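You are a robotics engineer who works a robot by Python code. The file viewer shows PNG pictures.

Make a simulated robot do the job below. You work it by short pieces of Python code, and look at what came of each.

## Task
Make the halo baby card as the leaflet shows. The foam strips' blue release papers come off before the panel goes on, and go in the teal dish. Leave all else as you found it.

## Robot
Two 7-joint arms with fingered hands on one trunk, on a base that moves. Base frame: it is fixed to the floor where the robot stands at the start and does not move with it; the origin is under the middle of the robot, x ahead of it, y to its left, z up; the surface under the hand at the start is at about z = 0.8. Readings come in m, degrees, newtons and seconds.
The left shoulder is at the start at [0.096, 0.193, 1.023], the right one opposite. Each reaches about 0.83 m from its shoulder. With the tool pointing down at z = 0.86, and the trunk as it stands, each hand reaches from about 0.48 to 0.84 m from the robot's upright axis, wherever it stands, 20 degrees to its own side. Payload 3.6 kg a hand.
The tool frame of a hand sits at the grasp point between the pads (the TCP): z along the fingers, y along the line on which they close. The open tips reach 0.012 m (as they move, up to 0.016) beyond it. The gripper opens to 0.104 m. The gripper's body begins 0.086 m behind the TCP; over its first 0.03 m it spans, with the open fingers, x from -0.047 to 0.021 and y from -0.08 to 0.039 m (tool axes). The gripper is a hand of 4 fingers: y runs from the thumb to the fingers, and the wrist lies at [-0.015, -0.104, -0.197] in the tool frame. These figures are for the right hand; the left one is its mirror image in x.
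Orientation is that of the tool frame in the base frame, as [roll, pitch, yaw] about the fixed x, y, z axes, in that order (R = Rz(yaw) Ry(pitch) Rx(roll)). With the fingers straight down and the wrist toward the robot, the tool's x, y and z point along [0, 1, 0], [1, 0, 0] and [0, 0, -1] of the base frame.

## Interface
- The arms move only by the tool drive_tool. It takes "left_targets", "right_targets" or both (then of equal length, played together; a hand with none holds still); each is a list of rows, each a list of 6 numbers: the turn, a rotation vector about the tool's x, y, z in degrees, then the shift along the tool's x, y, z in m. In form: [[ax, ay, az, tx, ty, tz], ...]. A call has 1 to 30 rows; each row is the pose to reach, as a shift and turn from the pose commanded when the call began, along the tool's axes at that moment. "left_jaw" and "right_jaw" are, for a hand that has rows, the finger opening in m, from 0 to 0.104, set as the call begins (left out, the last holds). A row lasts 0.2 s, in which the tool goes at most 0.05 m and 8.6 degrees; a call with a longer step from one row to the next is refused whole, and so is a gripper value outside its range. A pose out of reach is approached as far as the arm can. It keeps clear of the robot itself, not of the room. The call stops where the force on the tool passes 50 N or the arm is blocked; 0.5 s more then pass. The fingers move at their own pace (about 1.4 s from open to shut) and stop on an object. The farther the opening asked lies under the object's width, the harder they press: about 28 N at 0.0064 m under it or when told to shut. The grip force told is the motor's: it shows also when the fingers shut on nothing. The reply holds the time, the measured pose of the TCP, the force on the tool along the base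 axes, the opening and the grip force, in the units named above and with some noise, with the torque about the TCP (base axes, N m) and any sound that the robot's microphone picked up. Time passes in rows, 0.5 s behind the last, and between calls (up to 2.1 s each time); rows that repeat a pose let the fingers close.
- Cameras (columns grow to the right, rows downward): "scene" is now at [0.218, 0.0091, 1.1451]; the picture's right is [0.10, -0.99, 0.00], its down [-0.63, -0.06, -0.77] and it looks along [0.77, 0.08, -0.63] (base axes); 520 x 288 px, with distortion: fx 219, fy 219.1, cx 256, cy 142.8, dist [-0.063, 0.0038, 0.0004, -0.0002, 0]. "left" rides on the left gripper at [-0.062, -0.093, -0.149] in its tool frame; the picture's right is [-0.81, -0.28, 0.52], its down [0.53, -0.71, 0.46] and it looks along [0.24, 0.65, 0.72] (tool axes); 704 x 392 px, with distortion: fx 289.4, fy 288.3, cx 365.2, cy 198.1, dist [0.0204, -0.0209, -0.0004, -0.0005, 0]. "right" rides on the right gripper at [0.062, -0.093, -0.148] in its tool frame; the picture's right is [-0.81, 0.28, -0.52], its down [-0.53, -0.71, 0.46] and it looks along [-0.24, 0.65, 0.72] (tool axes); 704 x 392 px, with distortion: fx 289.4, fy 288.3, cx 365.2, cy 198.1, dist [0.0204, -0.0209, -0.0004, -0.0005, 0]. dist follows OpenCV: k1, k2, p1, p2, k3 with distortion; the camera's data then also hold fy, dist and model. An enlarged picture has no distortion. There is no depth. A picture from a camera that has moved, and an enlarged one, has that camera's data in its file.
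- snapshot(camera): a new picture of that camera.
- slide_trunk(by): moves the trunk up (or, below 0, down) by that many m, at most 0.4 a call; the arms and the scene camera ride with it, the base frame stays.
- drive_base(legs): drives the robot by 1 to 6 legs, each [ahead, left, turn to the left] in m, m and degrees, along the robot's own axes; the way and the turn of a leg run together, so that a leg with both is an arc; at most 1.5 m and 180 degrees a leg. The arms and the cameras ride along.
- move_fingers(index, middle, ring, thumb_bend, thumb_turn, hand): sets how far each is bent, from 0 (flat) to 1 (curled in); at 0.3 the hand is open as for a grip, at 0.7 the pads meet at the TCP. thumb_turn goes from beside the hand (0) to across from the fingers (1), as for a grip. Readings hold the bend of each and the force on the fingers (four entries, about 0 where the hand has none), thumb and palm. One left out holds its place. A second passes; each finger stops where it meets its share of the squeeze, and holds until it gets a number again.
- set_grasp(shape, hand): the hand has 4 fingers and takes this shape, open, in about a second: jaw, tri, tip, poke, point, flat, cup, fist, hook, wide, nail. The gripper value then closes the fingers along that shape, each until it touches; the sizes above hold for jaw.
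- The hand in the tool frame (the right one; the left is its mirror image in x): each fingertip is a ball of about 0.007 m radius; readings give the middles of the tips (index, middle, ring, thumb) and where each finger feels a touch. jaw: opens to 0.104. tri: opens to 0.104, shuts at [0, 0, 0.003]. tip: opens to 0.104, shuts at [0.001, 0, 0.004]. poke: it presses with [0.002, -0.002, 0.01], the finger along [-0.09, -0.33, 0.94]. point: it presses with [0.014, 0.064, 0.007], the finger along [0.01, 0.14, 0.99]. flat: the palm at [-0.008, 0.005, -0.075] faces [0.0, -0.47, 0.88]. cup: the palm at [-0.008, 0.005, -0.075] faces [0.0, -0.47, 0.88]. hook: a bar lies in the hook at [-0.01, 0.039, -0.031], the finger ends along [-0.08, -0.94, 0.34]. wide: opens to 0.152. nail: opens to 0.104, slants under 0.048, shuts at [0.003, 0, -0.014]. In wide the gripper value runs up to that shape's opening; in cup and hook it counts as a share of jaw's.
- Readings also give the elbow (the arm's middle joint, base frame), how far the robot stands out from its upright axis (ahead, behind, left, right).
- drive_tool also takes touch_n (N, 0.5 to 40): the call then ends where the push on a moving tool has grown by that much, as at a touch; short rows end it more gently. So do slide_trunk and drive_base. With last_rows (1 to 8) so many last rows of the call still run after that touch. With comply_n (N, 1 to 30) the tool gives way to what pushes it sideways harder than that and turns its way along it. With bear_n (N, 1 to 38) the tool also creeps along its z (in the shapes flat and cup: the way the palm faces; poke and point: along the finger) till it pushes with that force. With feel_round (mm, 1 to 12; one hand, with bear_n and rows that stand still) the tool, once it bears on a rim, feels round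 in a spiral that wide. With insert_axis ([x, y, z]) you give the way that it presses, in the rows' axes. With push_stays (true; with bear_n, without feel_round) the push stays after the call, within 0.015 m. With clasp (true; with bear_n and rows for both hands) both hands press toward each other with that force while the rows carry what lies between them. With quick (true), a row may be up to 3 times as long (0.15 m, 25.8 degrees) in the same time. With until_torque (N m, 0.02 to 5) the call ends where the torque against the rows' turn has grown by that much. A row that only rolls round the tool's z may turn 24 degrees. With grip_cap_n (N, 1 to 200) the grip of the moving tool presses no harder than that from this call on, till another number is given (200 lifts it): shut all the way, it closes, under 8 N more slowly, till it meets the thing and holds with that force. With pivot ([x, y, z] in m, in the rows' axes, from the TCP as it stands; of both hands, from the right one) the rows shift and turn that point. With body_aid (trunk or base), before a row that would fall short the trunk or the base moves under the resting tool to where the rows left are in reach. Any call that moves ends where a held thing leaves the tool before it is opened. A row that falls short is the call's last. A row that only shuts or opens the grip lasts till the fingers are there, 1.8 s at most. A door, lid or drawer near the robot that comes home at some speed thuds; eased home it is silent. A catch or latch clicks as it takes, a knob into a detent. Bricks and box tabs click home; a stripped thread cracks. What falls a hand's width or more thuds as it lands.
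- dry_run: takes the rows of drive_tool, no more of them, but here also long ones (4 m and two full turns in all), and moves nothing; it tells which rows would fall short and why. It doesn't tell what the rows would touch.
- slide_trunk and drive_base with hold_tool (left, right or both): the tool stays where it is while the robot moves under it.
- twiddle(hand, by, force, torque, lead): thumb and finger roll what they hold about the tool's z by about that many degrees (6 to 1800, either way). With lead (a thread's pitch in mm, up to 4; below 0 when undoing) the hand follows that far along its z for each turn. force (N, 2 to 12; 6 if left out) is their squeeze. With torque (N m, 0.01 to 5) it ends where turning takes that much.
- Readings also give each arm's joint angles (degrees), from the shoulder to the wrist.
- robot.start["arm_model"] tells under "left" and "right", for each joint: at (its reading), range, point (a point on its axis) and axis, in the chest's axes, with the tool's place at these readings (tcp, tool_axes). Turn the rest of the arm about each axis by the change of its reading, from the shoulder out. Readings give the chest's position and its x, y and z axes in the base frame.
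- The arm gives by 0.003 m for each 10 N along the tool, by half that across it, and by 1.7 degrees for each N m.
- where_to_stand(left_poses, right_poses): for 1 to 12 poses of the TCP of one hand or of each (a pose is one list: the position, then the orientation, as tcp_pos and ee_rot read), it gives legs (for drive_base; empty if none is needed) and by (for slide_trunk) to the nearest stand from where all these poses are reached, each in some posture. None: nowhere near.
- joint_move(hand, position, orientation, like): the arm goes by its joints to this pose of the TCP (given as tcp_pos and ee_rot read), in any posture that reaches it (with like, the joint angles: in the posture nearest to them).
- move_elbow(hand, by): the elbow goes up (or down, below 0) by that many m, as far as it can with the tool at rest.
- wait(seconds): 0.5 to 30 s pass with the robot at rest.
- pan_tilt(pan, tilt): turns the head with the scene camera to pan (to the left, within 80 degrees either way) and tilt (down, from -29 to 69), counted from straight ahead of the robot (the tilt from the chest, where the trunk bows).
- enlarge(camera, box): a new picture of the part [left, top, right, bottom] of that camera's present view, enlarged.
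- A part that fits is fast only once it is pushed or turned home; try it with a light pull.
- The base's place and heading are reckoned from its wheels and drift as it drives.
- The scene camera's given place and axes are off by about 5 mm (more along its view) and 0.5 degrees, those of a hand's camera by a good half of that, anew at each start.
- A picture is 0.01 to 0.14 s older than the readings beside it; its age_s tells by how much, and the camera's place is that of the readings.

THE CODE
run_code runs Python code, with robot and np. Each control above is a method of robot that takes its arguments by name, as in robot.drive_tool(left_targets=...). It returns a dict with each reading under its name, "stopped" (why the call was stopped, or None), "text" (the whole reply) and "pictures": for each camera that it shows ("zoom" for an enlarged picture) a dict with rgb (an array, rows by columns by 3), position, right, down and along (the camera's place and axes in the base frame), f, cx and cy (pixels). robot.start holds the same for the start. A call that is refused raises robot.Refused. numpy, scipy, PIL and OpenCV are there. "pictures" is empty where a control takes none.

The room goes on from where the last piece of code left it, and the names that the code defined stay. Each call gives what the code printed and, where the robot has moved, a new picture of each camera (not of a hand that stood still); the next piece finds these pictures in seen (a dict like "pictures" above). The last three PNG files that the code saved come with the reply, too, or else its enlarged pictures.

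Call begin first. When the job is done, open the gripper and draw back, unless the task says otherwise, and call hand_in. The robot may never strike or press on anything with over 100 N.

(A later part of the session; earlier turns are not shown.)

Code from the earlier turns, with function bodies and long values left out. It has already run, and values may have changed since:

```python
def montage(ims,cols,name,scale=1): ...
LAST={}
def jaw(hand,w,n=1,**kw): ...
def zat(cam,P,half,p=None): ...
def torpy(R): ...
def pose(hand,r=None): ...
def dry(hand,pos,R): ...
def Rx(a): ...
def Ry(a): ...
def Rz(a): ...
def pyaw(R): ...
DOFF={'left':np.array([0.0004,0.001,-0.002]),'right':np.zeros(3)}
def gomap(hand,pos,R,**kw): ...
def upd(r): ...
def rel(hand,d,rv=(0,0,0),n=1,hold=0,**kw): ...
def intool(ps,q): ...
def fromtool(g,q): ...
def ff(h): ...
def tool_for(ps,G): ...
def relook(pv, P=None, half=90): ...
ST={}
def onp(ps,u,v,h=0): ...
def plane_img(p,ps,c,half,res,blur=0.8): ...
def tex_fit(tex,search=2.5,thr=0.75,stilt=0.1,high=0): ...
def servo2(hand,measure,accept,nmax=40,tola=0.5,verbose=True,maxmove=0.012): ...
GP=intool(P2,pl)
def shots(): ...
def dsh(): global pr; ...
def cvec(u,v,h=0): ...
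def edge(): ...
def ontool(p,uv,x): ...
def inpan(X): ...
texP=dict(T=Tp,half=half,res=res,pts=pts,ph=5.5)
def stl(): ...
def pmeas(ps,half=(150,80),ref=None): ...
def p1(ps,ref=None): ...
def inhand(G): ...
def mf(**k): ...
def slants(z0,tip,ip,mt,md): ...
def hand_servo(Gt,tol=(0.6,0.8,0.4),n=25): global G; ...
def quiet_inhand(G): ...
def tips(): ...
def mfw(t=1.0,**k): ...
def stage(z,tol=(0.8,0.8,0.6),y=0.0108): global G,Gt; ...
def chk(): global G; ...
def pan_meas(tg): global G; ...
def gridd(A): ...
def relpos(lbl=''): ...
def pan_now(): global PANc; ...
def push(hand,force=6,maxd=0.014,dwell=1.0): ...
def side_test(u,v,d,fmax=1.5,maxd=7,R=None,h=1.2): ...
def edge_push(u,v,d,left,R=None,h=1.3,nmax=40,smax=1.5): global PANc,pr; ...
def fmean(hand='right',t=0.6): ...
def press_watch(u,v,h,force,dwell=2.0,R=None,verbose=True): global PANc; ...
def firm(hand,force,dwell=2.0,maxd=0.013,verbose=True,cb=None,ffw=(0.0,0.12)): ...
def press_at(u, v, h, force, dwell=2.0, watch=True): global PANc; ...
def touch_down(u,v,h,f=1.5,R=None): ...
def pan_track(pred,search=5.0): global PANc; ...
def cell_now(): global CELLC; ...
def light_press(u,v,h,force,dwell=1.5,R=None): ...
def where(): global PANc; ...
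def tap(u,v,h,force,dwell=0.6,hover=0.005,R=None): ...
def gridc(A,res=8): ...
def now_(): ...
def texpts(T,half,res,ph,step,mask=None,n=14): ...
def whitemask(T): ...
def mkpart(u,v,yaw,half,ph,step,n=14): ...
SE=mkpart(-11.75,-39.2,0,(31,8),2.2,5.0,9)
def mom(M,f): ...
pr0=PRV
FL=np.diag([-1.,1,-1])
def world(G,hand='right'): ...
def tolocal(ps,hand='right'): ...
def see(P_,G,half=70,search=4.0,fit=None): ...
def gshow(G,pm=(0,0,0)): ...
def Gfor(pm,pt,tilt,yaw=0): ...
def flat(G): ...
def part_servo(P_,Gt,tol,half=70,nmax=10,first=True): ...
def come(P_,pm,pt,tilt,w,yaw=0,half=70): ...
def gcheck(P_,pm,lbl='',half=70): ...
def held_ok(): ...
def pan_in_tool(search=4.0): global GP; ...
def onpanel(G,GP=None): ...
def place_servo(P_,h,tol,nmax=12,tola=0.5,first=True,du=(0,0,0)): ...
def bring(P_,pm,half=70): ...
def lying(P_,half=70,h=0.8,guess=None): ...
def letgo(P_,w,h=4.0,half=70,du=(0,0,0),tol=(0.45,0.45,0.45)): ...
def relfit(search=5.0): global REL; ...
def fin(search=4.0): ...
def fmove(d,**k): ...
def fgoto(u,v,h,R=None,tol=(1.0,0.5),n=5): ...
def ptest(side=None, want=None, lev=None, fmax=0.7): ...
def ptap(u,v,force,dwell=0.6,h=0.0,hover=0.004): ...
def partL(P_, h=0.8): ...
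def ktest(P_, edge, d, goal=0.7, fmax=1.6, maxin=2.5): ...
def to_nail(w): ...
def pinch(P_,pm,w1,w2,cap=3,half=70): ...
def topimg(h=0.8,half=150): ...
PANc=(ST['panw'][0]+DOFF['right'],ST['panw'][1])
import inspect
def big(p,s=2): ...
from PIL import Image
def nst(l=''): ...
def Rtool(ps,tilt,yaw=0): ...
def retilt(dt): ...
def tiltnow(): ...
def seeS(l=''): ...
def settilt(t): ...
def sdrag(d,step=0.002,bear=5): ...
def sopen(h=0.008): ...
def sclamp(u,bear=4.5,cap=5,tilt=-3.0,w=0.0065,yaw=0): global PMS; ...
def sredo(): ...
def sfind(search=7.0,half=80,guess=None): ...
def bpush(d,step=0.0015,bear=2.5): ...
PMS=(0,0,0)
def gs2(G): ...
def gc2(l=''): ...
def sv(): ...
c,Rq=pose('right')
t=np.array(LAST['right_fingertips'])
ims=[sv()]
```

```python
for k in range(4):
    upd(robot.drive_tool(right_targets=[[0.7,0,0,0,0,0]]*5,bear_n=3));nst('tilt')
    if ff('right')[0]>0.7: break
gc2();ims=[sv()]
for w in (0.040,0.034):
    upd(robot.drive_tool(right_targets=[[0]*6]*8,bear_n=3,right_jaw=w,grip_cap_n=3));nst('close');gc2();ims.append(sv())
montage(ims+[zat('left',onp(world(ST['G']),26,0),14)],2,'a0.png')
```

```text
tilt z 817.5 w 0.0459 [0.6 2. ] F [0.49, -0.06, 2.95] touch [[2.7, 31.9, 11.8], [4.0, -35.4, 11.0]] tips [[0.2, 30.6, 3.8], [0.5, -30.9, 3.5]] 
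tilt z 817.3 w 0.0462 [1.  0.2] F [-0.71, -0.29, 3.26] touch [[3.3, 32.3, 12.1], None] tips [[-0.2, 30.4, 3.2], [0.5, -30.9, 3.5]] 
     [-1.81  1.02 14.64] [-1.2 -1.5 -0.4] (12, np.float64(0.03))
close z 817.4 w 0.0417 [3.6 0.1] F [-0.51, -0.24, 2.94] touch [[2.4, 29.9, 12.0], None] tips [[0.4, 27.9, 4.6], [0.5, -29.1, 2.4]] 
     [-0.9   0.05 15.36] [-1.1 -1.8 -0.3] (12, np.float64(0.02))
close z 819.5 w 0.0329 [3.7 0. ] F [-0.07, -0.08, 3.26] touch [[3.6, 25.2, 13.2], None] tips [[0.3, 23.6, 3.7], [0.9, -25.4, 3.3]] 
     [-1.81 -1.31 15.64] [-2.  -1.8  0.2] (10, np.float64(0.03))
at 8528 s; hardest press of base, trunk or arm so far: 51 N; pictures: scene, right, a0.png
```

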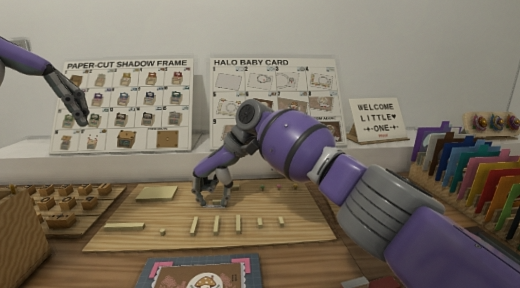

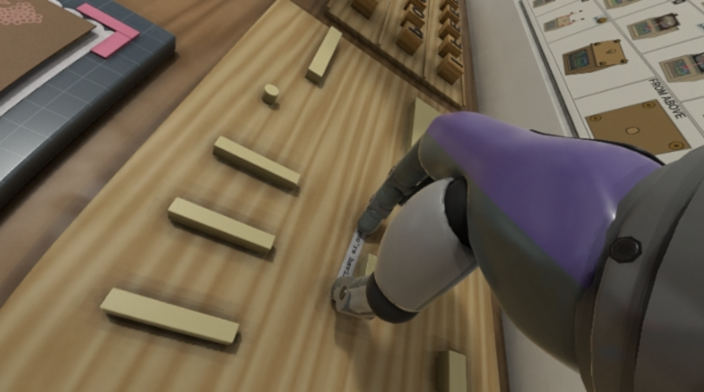

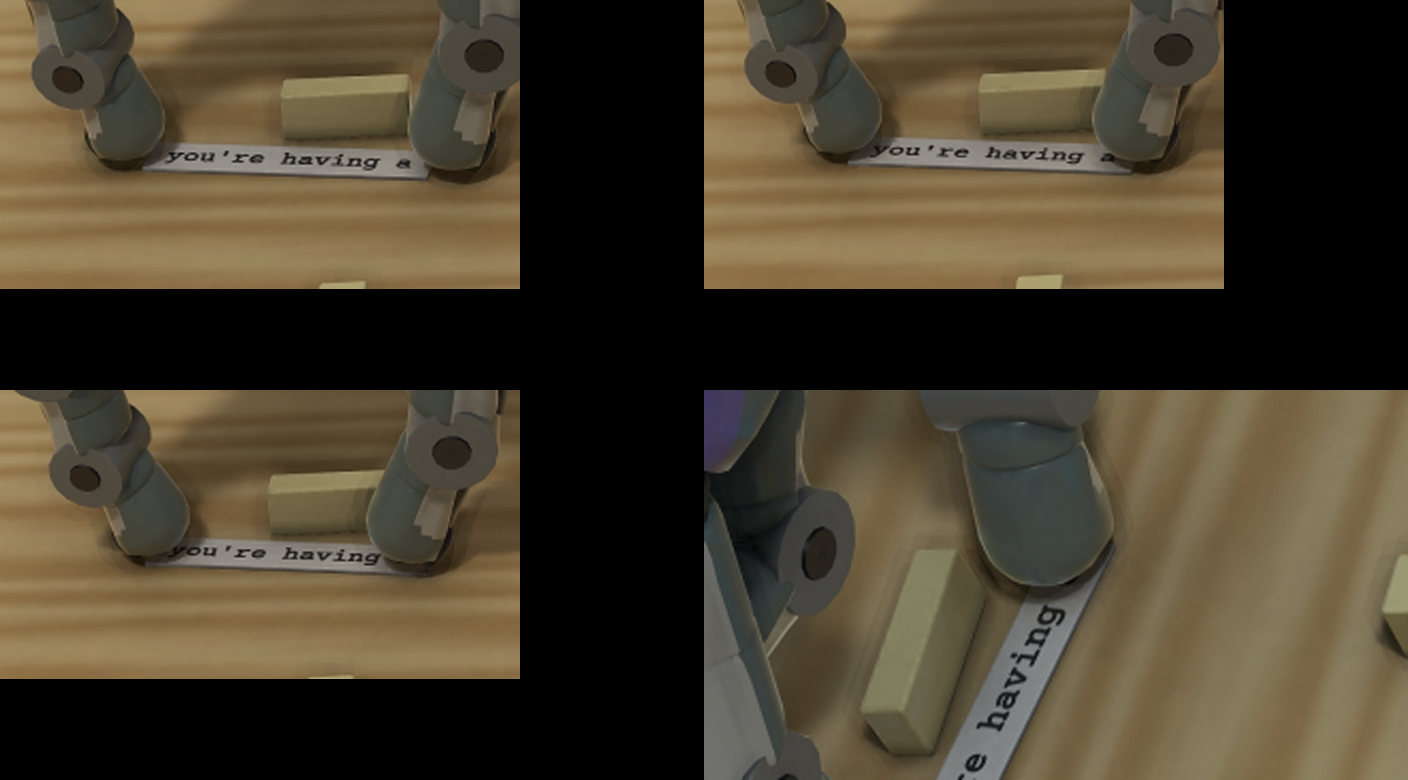

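```python
jaw('right',0.040,4);nst('open')
def balance(bear=3,want=0.55,nmax=6,st=0.5):
    for k in range(nmax):
        f=ff('right')[[0,4]];s=f[1]/max(f.sum(),0.3)
        if k and f.sum()>1.2 and abs(s-want)<0.25: return True
        dt=0 if k==0 else (-st if s<want else st)
        upd(robot.drive_tool(right_targets=[[dt,0,0,0,0,0]]*5,bear_n=bear));nst('bal %.1f'%tiltnow())
    return False
upd(robot.drive_tool(right_targets=[[-1.3,0,0,0,0,0]]*5,bear_n=3));nst()
print(balance(3,0.7));gc2();ims=[sv()]
montage(ims+[zat('left',onp(world(ST['G']),26,0),14)],2,'a0.png')
```

```text
open z 819.0 w 0.0415 [3.4 0. ] F [0.15, -0.97, 3.41] touch [[3.3, 29.5, 11.2], None] tips [[0.1, 28.4, 4.3], [-0.2, -27.1, 3.6]] 
 z 819.4 w 0.0387 [0.  3.6] F [0.17, -0.43, 2.28] touch [None, [2.6, -31.7, 12.0]] tips [[0.1, 28.4, 4.3], [-0.2, -27.1, 3.6]] 
bal -0.8 z 819.3 w 0.0384 [0.  3.2] F [0.53, -0.11, 3.16] touch [None, [5.8, -30.9, 12.2]] tips [[0.1, 26.8, 3.2], [0.8, -27.5, 2.8]] 
bal -0.0 z 818.5 w 0.0412 [0.  2.2] F [-0.03, -0.08, 2.55] touch [None, [3.6, -30.9, 11.9]] tips [[0.8, 25.6, 2.5], [-0.4, -28.1, 2.8]] 
bal 0.3 z 818.7 w 0.0394 [4.5 0.1] F [-0.93, 0.0, 3.24] touch [[3.0, 29.4, 12.5], None] tips [[-0.6, 26.5, 4.5], [-0.4, -28.1, 2.8]] 
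bal 0.2 z 818.5 w 0.0406 [2.4 0.2] F [-0.56, -0.19, 2.54] touch [[2.9, 29.1, 11.9], None] tips [[-0.6, 26.5, 4.5], [-0.4, -28.1, 2.8]] 
bal -0.3 z 818.5 w 0.0411 [0. 3.] F [-0.07, -0.78, 3.06] touch [None, [4.8, -31.5, 11.4]] tips [[-0.6, 26.5, 4.5], [-0.4, -28.1, 2.8]] 
bal -0.2 z 818.5 w 0.0405 [0. 3.] F [0.2, -1.1, 3.09] touch [None, [3.5, -31.7, 11.7]] tips [[-0.6, 26.5, 4.5], [-0.4, -28.1, 2.8]] 
False
     [-1.7  -0.84 15.32] [-0.8 -1.5  0.2] (12, np.float64(0.03))
at 8545 s; hardest press of base, trunk or arm so far: 51 N; pictures: scene, right, a0.png
```

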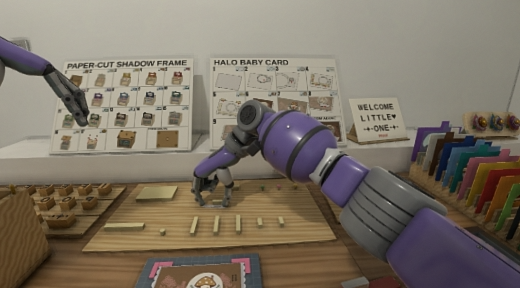

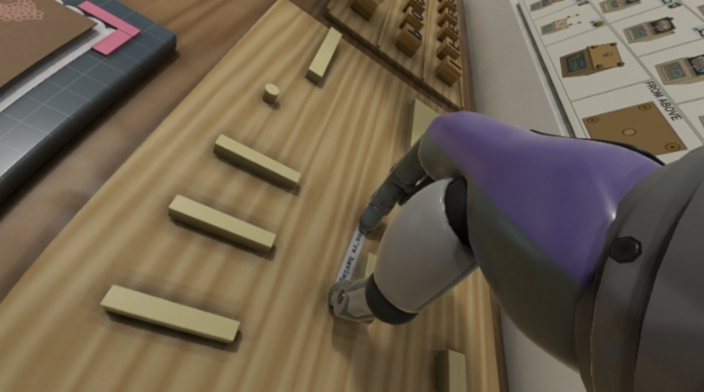

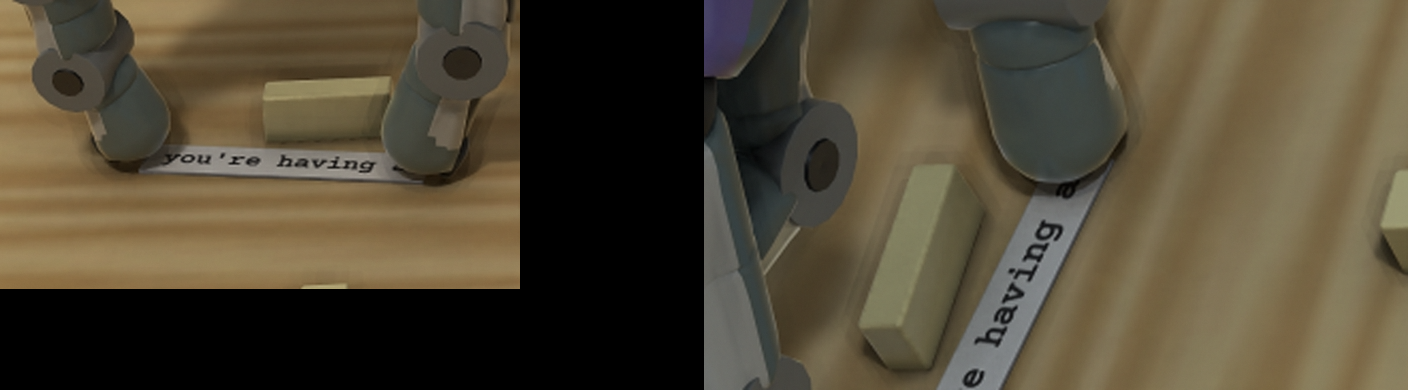

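```python
def Gp(pt,tilt,pitch,yaw=90,pm=(0,0,0)):
    Rr=(Rz(yaw)@FL@Rx(tilt)@Ry(pitch)).T
    return (np.array(pt)/1000-Rr@np.array(pm)/1000,Rr)
rel('right',[0,0,0.004],n=2)
p_=world(see(SE,tolocal(ST['psw']),90,6));ST['psw']=(p_[0],Rz(pyaw(p_[1])-90));print(p_[0],pyaw(p_[1]))
for pt_ in (4,-4): print(pt_,tool_for(ST['psw'],Gp((0,0,0),0,pt_))[1][2].round(3))
PT=4 if tool_for(ST['psw'],Gp((0,0,0),0,4))[1][2,0]>0 else -4
ok=part_servo(SE,Gp((0.8,-0.8,17.5),-0.5,PT),(0.7,0.9,1.2),90,8);print(gs2(ST['G']));nst()
upd(robot.drive_tool(right_targets=[[0]*6]*10,bear_n=6));nst('bear %.1f'%tiltnow());gc2()
print(balance(6,0.6,4,0.4));gc2()
montage([sv(),zat('left',onp(world(ST['G']),26,0),14)],2,'a0.png')
```

```text
[ 0.6102 -0.0088  0.8041] -15.415473197315295
4 [ 0.07   0.    -0.998]
-4 [-0.07   0.    -0.998]
   0 [ 0.02  0.52 -0.46] [-0.12 -0.07  0.36] [0.1 0. ] 0.2
servo ok after 0 [ 0.02  0.52 -0.46] [-0.12 -0.07  0.36]
[ 1.38 -0.8  17.08] [-0.2 -5.   0.4] (13, np.float64(0.04))
 z 820.5 w 0.0403 [0.1 0. ] F [0.3, 0.1, 0.2] touch None tips [[-0.6, 26.5, 4.5], [-0.3, -28.4, 3.6]] 
bear -0.4 z 818.3 w 0.0392 [0.  5.9] F [0.68, -0.29, 5.17] touch [None, [-1.5, -30.8, 12.4]] tips [[-0.6, 26.5, 4.5], [0.2, -27.0, 3.3]] 
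     [ 0.65  0.08 15.86] [-1.2 -5.3  0.2] (12, np.float64(0.04))
bal -0.3 z 818.3 w 0.0394 [0.  6.6] F [1.52, -0.27, 6.54] touch [None, [-1.0, -30.8, 12.5]] tips [[-0.6, 26.5, 4.5], [-0.2, -28.8, 2.6]] 
bal -0.2 z 817.9 w 0.0406 [0.3 4.8] F [1.39, -0.17, 5.7] touch [[3.3, 29.0, 12.3], [-3.0, -31.5, 12.4]] tips [[-0.6, 26.5, 4.5], [-0.2, -28.8, 2.6]] 
bal -0.1 z 818.2 w 0.0392 [4.7 0. ] F [1.21, -0.06, 6.49] touch [[3.2, 29.1, 12.0], None] tips [[-0.6, 26.5, 4.5], [-0.2, -28.8, 2.6]] 
bal -0.2 z 817.9 w 0.0407 [4.1 3.4] F [0.12, -0.61, 5.83] touch [[2.5, 30.0, 12.6], [-3.0, -29.8, 10.7]] tips [[-0.6, 26.5, 4.5], [-0.2, -28.8, 2.6]] 
False
     [ 0.82  0.18 15.52] [-1.1 -5.5  0.1] (12, np.float64(0.04))
at 8562 s; hardest press of base, trunk or arm so far: 51 N; pictures: scene, right, a0.png
```

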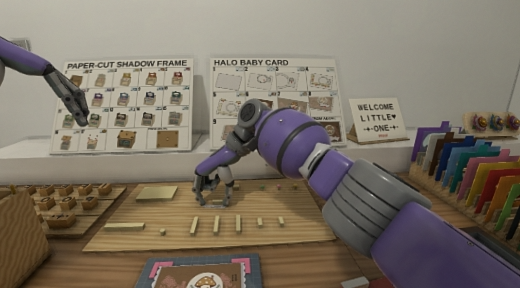

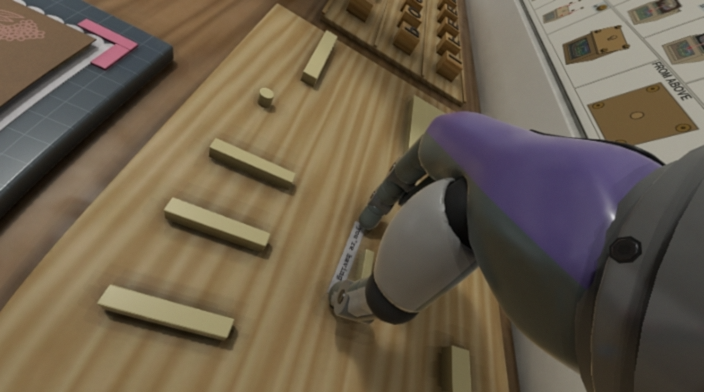

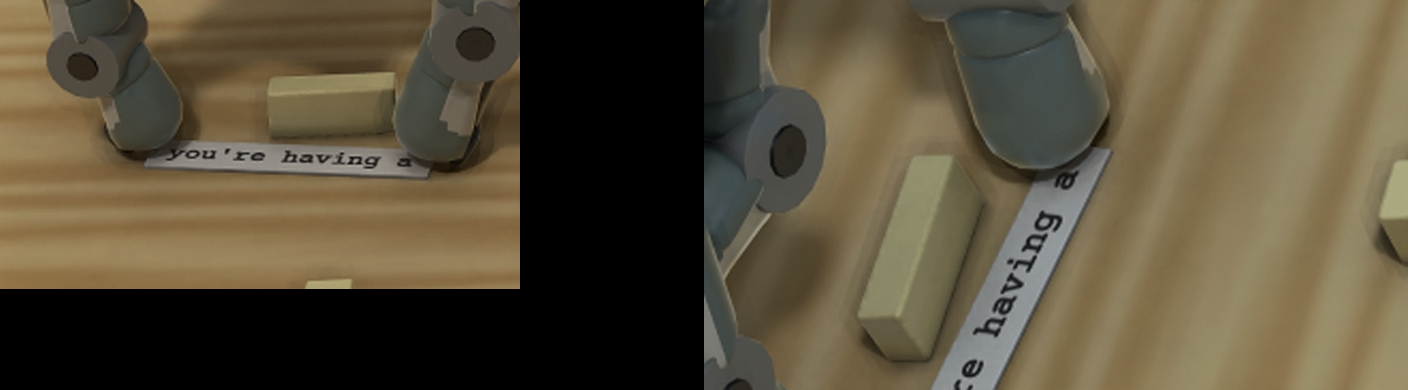

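```python
upd(robot.drive_tool(right_targets=[[0]*6]*6,bear_n=6,right_jaw=0.0355,grip_cap_n=5));nst('close %.1f'%tiltnow());gc2();ims=[sv()]
f=ff('right')[[0,4]]
if f.min()<0.8: print(balance(6,0.55,5,0.4));gc2()
montage(ims+[sv(),zat('left',onp(world(ST['G']),26,0),14)],2,'a0.png')
```

```text
close -0.2 z 816.7 w 0.0373 [7.  4.6] F [-0.9, 0.08, 6.25] touch [[0.8, 25.9, 11.2], [-2.1, -28.1, 11.3]] tips [[-0.6, 24.0, 4.0], [0.5, -25.8, 3.2]] 
     [ 0.65 -0.5  15.51] [-1.1 -6.   0.5] (12, np.float64(0.05))
at 8569 s; hardest press of base, trunk or arm so far: 51 N; pictures: scene, right, a0.png
```

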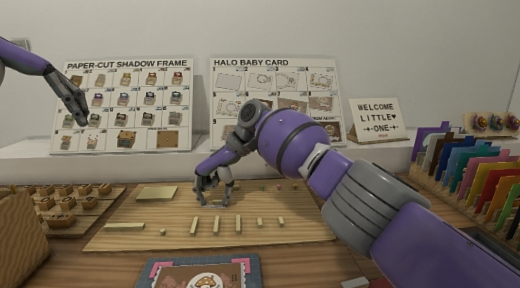

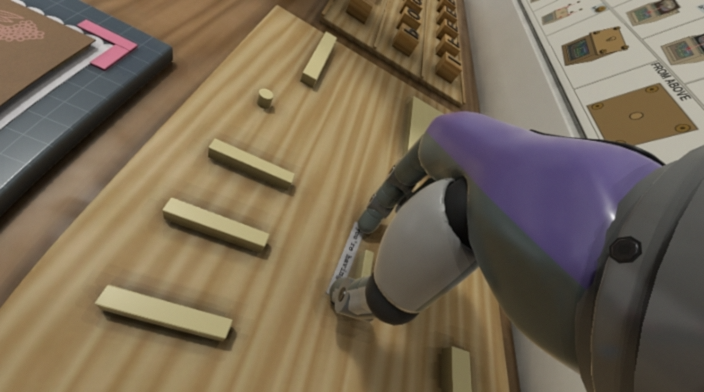

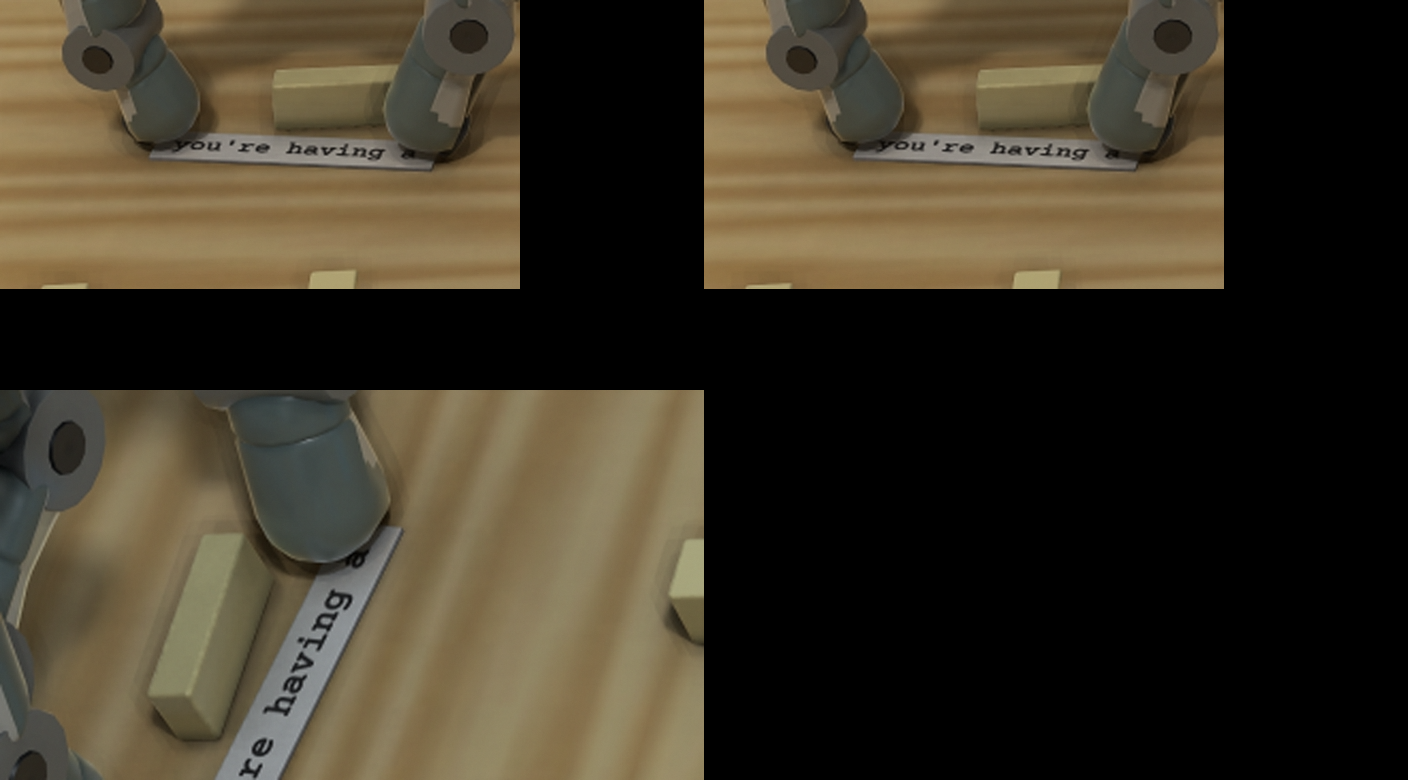

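```python
upd(robot.drive_tool(right_targets=[[0]*6]*5,bear_n=5,right_jaw=0.029,grip_cap_n=5));nst('close %.1f'%tiltnow());gc2();ims=[sv()]
if ff('right')[[0,4]].min()>1:
    rel('right',[0,0,0.003],n=3,hold=1);nst('up');gc2();ims.append(sv())
    if ff('right')[[0,4]].min()>0.5:
        rel('right',[-0.001,0,0.003],n=2);upd(robot.wait(seconds=3));nst('wait');gc2();ims.append(sv())
montage(ims+[zat('left',onp(world(ST['G']),26,0),14)],2,'a0.png')
```

```text
close -0.2 z 816.7 w 0.0373 [6.7 4.7] F [-1.33, -0.05, 5.25] touch [[1.3, 26.1, 11.6], [-2.4, -28.1, 11.3]] tips [[-0.6, 24.0, 4.0], [0.5, -25.8, 3.2]] 
     [ 0.72 -0.61 15.31] [-1.  -6.   0.6] (12, np.float64(0.04))
up z 817.9 w 0.0361 [2.2 1.4] F [0.2, 0.1, 0.8] touch [[0.2, 25.9, 11.7], [-0.7, -27.9, 11.1]] tips [[1.4, 25.4, 3.7], [0.5, -25.8, 3.2]] 
     [ 1.24 -0.26 15.12] [-0.7 -5.4  0.3] (12, np.float64(0.05))
wait z 820.7 w 0.0358 [1.2 1.3] F [0.0, 0.05, 0.02] touch [[-2.1, 26.7, 11.5], [-0.8, -28.8, 11.1]] tips [[1.4, 25.4, 3.7], [0.4, -24.5, 3.0]] 
     [ 1.33 -0.24 14.98] [-0.5 -4.9  0.3] (12, np.float64(0.04))
at 8583 s; hardest press of base, trunk or arm so far: 51 N; pictures: scene, right, a0.png
```

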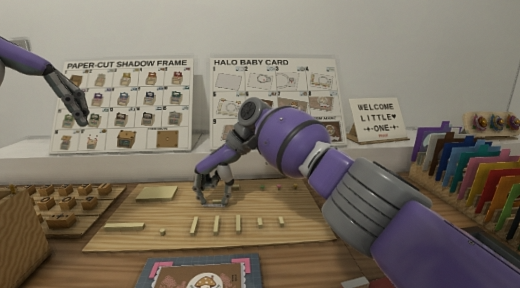

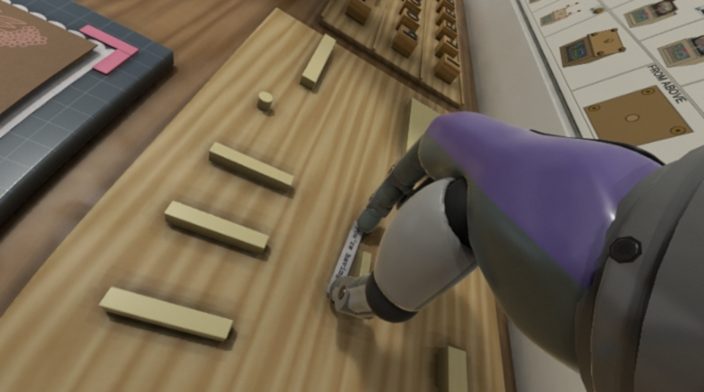

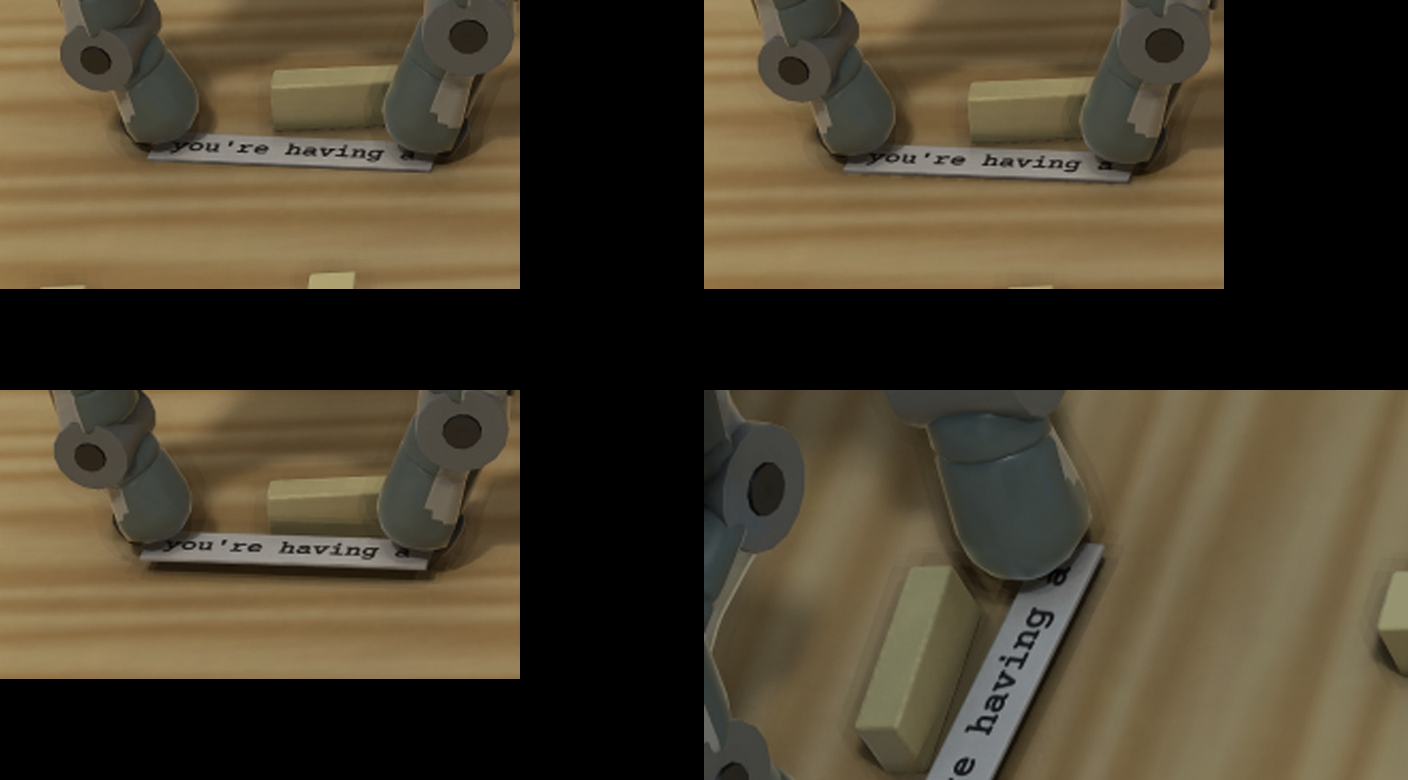

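```python
rel('right',[-0.008,0,0.001],n=3);nst();gc2()
for d in ([0,0,0.005],[0,0,-0.005],[-0.002,-0.008,0],[0.002,0.008,0]): rel('right',d,n=1)
nst();gc2();upd(robot.wait(seconds=8));nst();gc2()
u,v,yw=SE['tgt'];tp_,R_=tool_for((onp(PANc,u,v,12),PANc[1]@Rz(yw)),ST['G']);print(tp_,torpy(R_),dry('right',tp_,R_))
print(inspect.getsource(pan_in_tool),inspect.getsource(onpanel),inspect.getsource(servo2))
montage([sv(),ST['v']],2,'a0.png')
```

```text
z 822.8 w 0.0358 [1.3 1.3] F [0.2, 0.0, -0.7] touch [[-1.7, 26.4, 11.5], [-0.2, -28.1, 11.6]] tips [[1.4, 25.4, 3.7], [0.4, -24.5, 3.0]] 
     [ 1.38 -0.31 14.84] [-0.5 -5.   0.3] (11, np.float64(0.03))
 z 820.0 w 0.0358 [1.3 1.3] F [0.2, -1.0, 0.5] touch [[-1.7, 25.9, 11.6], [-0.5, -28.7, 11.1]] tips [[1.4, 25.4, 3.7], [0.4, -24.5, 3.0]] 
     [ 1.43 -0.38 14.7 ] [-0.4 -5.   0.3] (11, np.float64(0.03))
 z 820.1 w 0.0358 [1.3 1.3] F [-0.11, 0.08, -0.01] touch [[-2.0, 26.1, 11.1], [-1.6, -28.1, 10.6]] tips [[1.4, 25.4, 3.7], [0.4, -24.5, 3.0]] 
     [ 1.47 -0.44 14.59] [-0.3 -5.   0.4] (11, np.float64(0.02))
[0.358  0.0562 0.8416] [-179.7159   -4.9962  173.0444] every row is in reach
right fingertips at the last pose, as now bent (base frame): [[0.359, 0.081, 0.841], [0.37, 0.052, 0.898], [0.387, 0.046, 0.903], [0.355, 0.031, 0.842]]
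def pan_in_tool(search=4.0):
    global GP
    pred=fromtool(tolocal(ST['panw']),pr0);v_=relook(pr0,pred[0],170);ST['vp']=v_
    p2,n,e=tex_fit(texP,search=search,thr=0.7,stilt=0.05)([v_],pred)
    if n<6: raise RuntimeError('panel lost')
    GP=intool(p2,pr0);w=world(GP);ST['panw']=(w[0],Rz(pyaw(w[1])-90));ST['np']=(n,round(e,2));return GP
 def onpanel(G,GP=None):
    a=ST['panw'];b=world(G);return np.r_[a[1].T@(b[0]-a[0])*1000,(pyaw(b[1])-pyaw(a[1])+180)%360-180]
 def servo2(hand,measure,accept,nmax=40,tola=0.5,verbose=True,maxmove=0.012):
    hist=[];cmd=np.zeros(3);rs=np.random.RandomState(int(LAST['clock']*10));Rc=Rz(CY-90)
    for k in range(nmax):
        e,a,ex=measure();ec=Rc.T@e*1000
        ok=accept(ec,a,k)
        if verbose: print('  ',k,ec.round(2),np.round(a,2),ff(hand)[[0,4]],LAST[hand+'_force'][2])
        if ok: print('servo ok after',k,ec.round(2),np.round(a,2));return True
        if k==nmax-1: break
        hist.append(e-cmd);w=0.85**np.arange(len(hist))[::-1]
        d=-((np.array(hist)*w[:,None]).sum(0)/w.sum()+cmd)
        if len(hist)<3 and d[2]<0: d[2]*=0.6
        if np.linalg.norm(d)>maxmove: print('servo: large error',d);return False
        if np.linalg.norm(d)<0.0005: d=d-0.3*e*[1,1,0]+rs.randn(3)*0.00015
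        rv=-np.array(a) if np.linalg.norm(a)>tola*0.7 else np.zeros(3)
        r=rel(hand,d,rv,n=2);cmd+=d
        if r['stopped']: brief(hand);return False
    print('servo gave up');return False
at 8601 s; hardest press of base, trunk or arm so far: 51 N; pictures: scene, right, a0.png
```

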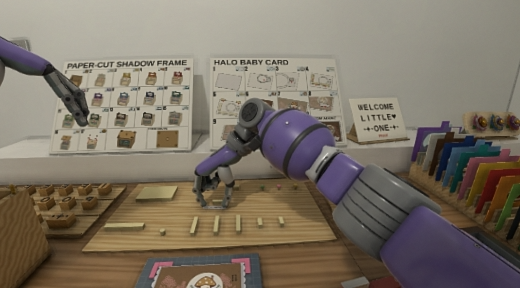

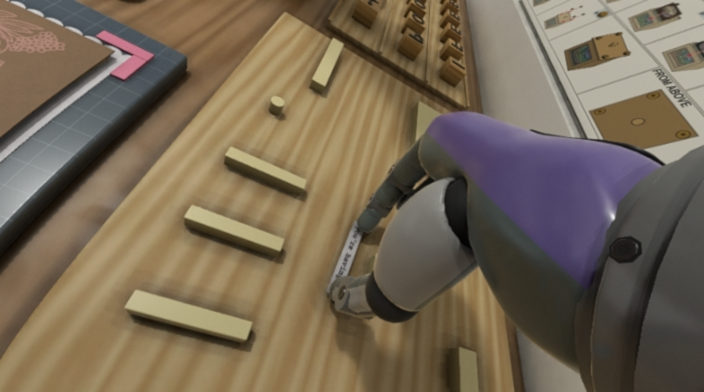

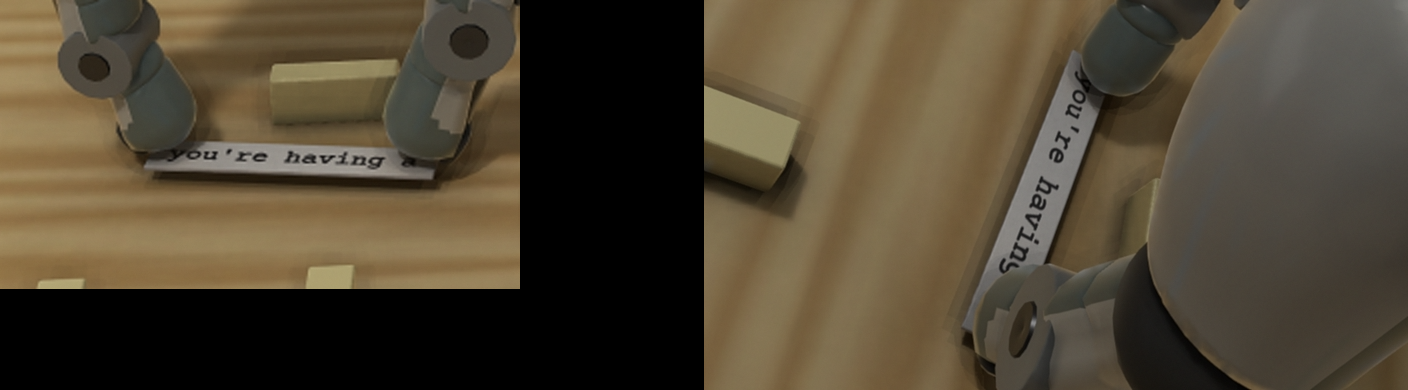

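```python
rel('right',[0,0,0.022],n=5);held_ok()
tp_,R_=tool_for((onp(PANc,u,v,14),PANc[1]@Rz(yw)),ST['G'])
gomap('right',tp_,R_,step=0.012,astep=3);held_ok();nst();gc2()
ST['panw']=(PANc[0]-DOFF['right'],PANc[1])
try:
    pan_in_tool(7.0);print(onpanel(ST['G']).round(2),ST['np'])
except Exception as e: print(e)
montage([ST['vp'],ST['v'],zat('left',onp(PANc,u,v),90)],2,'a0.png')
```

```text
z 845.0 w 0.0358 [1.3 1.3] F [0.4, 1.5, -0.1] touch [[-2.5, 26.5, 11.4], [-0.8, -26.9, 10.6]] tips [[1.4, 25.4, 3.7], [0.4, -24.5, 3.0]] 
     [ 1.49 -0.49 14.42] [-0.2 -5.4  0.4] (11, np.float64(0.03))
panel lost
at 8612 s; hardest press of base, trunk or arm so far: 51 N; pictures: scene, right, a0.png
```

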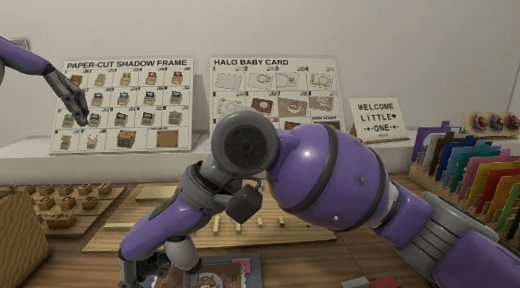

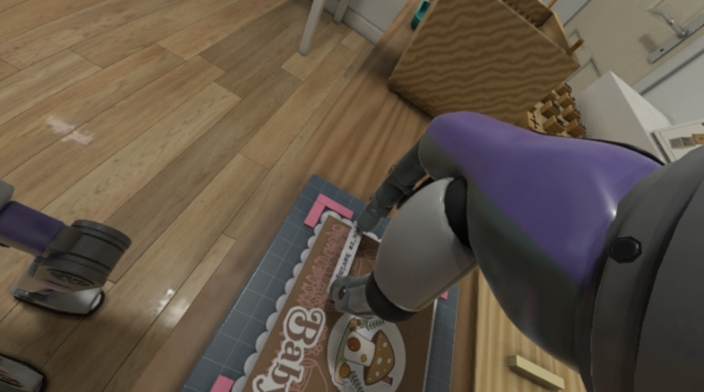

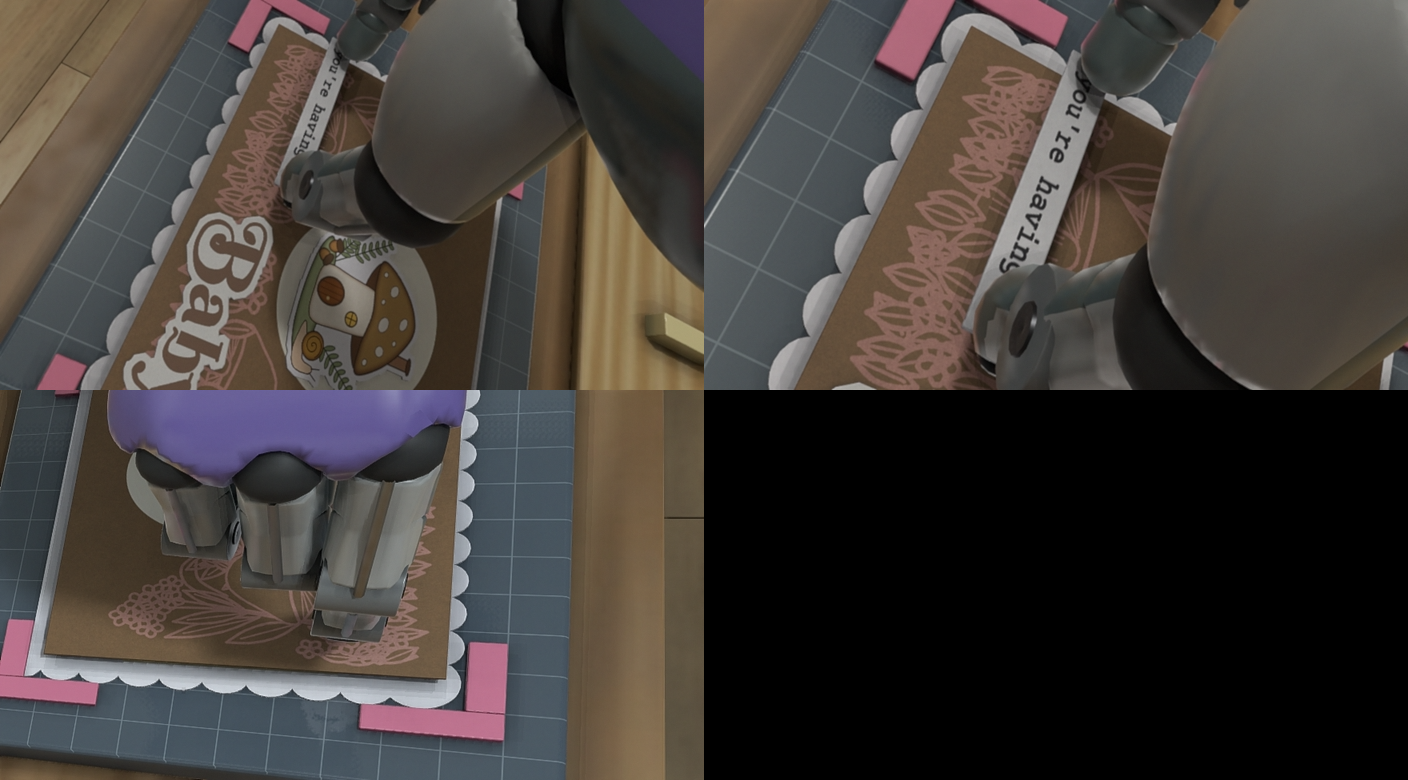

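```python
print({k:(v.shape if hasattr(v,'shape') else v if k!='pts' else len(v)) for k,v in texP.items()});print(np.round(texP['pts'],0).tolist())
texQ=dict(texP);texQ['pts']=[(a,b) for a in range(-54,-8,8) for b in (-49,-42)]+[(-50,-20),(-42,-20),(-34,-20),(-26,-20),(-44,-13),(55,-25),(45,-28),(35,-30),(25,-28),(15,-30)]
texQ['ph']=4.0
def pan_in_tool2(search=4.0):
    global GP
    pred=fromtool(tolocal(ST['panw']),pr0);v_=relook(pr0,onp(pred,-15,-30),165);ST['vp']=v_
    p2,n,e=tex_fit(texQ,search=search,thr=0.7,stilt=0.03)([v_],pred)
    if n<6: raise RuntimeError('panel lost')
    GP=intool(p2,pr0);w=world(GP);ST['panw']=(w[0],Rz(pyaw(w[1])-90));ST['np']=(n,round(e,2));return GP
for s in (7,2,2): pan_in_tool2(s);print(onpanel(ST['G']).round(2),ST['np'],ST['panw'][0],PANc[0],pyaw(ST['panw'][1]),pyaw(PANc[1]))
p2=fromtool(GP,pr0);Image.fromarray(np.vstack([plane_img(ST['vp'],p2,(0,-25),(70,35),0.125),texP['T'].astype('u1')[-560:,:1121]]) if texP['T'].shape[1]>=1121 else plane_img(ST['vp'],p2,(0,-25),(70,35),0.125)).save('a0.png')
```

```text
{'T': (541, 681, 3), 'half': (68, 54), 'res': 0.2, 'pts': 35, 'ph': 5.5}
[[-52, -40], [-52, -28], [-39, -40], [-39, -28], [-26, -40], [-26, -28], [-13, -40], [-13, -28], [0, -40], [0, -28], [13, -40], [13, -28], [26, -40], [26, -28], [39, -40], [39, -28], [52, -40], [52, -28], [-52, -14], [-38, -12], [-24, -14], [-50, 2], [-36, 4], [-22, 6], [-50, 18], [-36, 20], [-38, 33], [-22, 22], [52, -14], [40, -14], [52, 0], [41, 2], [40, 16], [52, 22], [40, 26]]
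[-32.22 -28.53  15.11  -0.04] (6, np.float64(0.02)) [0.3799 0.0228 0.8157] [0.3809 0.0213 0.8152] -7.258927640251165 -7.288445982233568
[-32.15 -28.6   15.22  -0.1 ] (6, np.float64(0.01)) [0.38   0.0229 0.8156] [0.3809 0.0213 0.8152] -7.204929720409367 -7.288445982233568
[-32.12 -28.58  15.3   -0.11] (6, np.float64(0.01)) [0.38   0.0229 0.8155] [0.3809 0.0213 0.8152] -7.193831687080166 -7.288445982233568
at 8615 s; hardest press of base, trunk or arm so far: 51 N; pictures: a0.png
```

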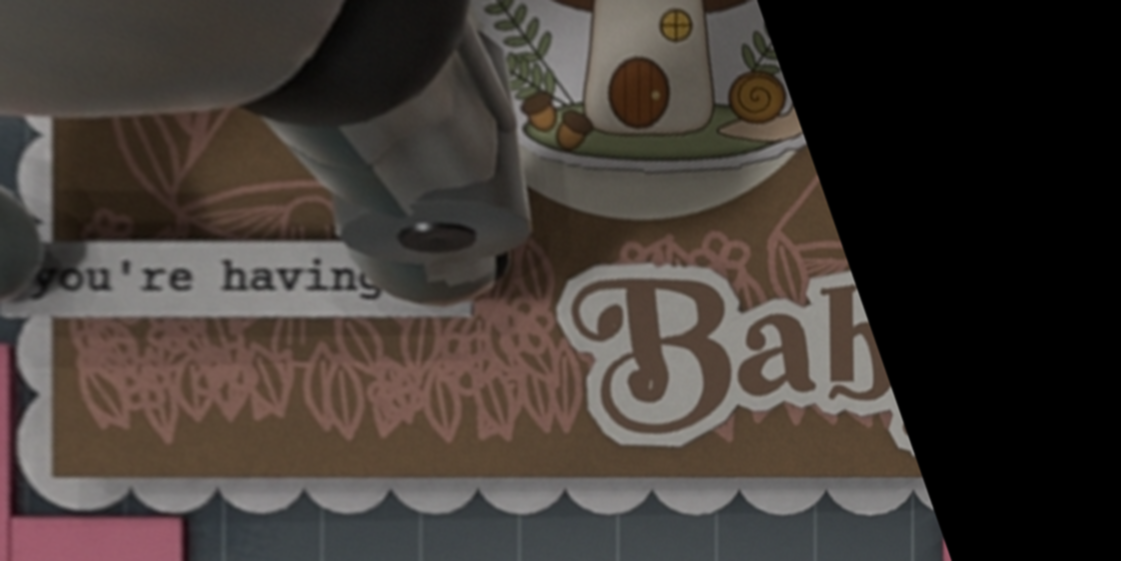

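```python
texQ['pts']=[(a,b) for a in range(-56,-3,6) for b in (-39.5,-43)]+[(-50,-18),(-42,-18),(-34,-19),(-44,-12),(-52,-11),(40,-19),(33,-22)];texQ['ph']=3.4
pan_in_tool0=pan_in_tool;pan_in_tool=pan_in_tool2
pan_in_tool(3);print(onpanel(ST['G']).round(2),ST['np'])
place_servo(SE,8,(1,1,1.2),4);gc2()
place_servo(SE,3.5,(0.7,0.7,0.8),5);gc2();nst();print(onpanel(ST['G']).round(2),ST['np'])
for k in range(8):
    f0=fmean('right',0.6)
    pan_in_tool(2);gc2();print(k,onpanel(ST['G']).round(2),f0.round(2),ff('right')[[0,4]])
    if f0[2]>0.35: break
    rel('right',[0,0,-0.0006],n=1,hold=1)
montage([ST['vp'],ST['v']],2,'a0.png')
```

```text
[-32.18 -28.58  14.86  -0.07] (19, np.float64(0.03))
right t=8618.8 pos=[0.3569, 0.0539, 0.8372] rot=[-179.8, -5.4, 173.1] F=[0.1, -0.5, -0.1] w=0.0358 gf=2.7 ff=[1.3, 0.1, 0.0, 0.0, 1.2, 0.1]
   err [-0.0002 -0.0039 -0.0009]
   0 [ 1.51 -0.06 -0.86] [-0.04 -0.01 -0.12] [1.3 1.2] -0.1
   1 [-0.79 -0.95  1.05] [-0.05 -0.08 -0.1 ] [1.4 1.3] -0.1
servo ok after 1 [-0.79 -0.95  1.05] [-0.05 -0.08 -0.1 ]
     [ 1.53 -0.54 14.32] [-0.1 -5.4  0.4] (11, np.float64(0.03))
   0 [ 0.39  0.39 -0.64] [-0.09 -0.09 -0.14] [1.3 1.3] -0.5
servo ok after 0 [ 0.39  0.39 -0.64] [-0.09 -0.09 -0.14]
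     [ 1.57 -0.6  14.22] [-0.1 -5.6  0.5] (11, np.float64(0.03))
 z 832.1 w 0.0358 [1.3 1.3] F [-0.3, 0.2, -0.5] touch [[-2.3, 25.1, 11.9], [-0.8, -27.5, 10.9]] tips [[1.4, 25.4, 3.7], [0.4, -24.5, 3.0]] 
[-30.75 -29.53   2.96  -0.16] (20, np.float64(0.06))
     [ 1.6  -0.64 14.14] [-0.  -5.6  0.5] (11, np.float64(0.03))
0 [-30.72 -29.62   3.15  -0.18] [ 0.04 -0.07  0.17] [1.3 1.3]
     [ 1.62 -0.68 14.07] [ 0.  -5.5  0.5] (11, np.float64(0.03))
1 [-30.67 -29.66   3.3   -0.18] [ 0.21 -0.4  -0.42] [1.3 1.4]
     [ 1.65 -0.72 14.  ] [ 0.1 -5.5  0.5] (11, np.float64(0.03))
2 [-30.6  -29.67   3.39  -0.19] [-0.07  0.05  0.14] [1.3 1.3]
     [ 1.67 -0.76 13.93] [ 0.1 -5.5  0.5] (11, np.float64(0.03))
3 [-30.59 -29.67   2.41  -0.2 ] [0.35 0.34 0.05] [1.3 1.3]
     [ 1.7  -0.8  13.86] [ 0.1 -5.6  0.5] (11, np.float64(0.02))
4 [-30.39 -29.72   0.84  -0.24] [-0.49 -0.38 -0.08] [1.5 1.4]
     [ 1.72 -0.84 13.8 ] [ 0.2 -5.6  0.5] (11, np.float64(0.02))
5 [-30.4  -29.68   0.83  -0.25] [-0.21 -0.06 -0.23] [1.5 1.3]
     [ 1.24 -0.86 13.55] [-0.1 -5.8  1. ] (11, np.float64(0.02))
6 [-30.45 -29.44   0.47  -0.6 ] [0.17 0.22 1.84] [3.2 2.3]
at 8643 s; hardest press of base, trunk or arm so far: 51 N; pictures: scene, right, a0.png
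```

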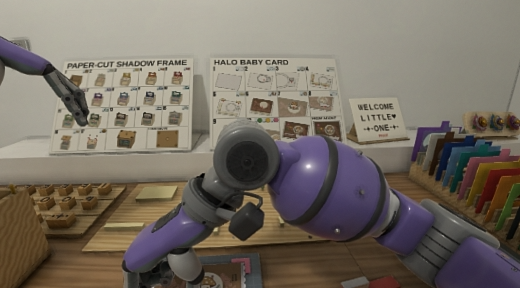

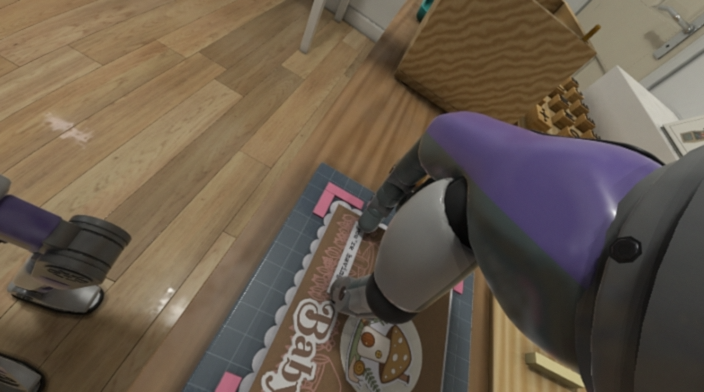

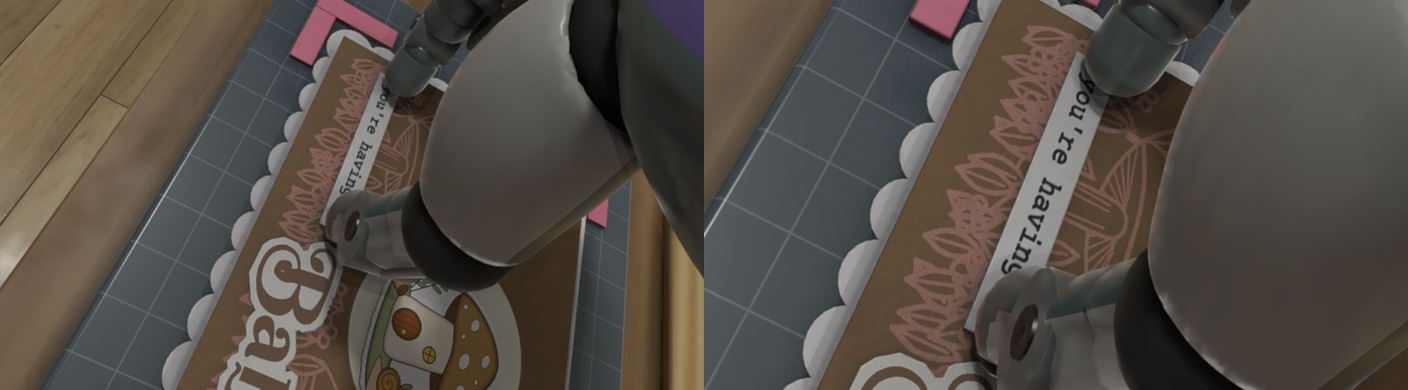

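```python
rel('right',[0,0,0.003],n=2);gc2()
place_servo(SE,1.8,(0.4,0.4,0.6),12,tola=0.4,first=False,du=(-0.9,0.45,0));gc2();pan_in_tool(2);print('before',onpanel(ST['G']).round(2));nst()
```

```text
[ 1.25 -0.61 13.44] [ 0.2 -6.   1.5] (11, np.float64(0.03))
   0 [ 1.24 -0.04  0.74] [-0.33 -0.36 -1.09] [1.4 1.5] -0.5
   1 [ 0.25 -0.17  2.04] [-0.03 -0.18 -0.12] [1.5 1.5] -0.2
   2 [ 0.42 -0.3   1.35] [-0.03 -0.18 -0.13] [1.5 1.5] 0.4
   3 [-0.64 -0.21  0.1 ] [-0.03 -0.18 -0.09] [1.5 1.5] 0.4
   4 [ 0.12 -0.22 -0.51] [-0.03 -0.18 -0.06] [1.4 1.5] 0.0
servo ok after 4 [ 0.12 -0.22 -0.51] [-0.03 -0.18 -0.06]
     [ 1.27 -0.62 13.44] [ 0.2 -5.9  1.5] (11, np.float64(0.03))
before [-31.93 -29.71   1.48  -0.07]
 z 829.3 w 0.0352 [1.4 1.5] F [-0.6, -0.2, 0.0] touch [[-3.1, 25.9, 11.4], [-2.2, -27.2, 10.6]] tips [[-0.2, 25.3, 4.0], [0.4, -24.5, 3.0]]
at 8655 s; hardest press of base, trunk or arm so far: 51 N; pictures: scene, 19370_zoom.png, 19371_zoom.png, 19372_zoom.png
```

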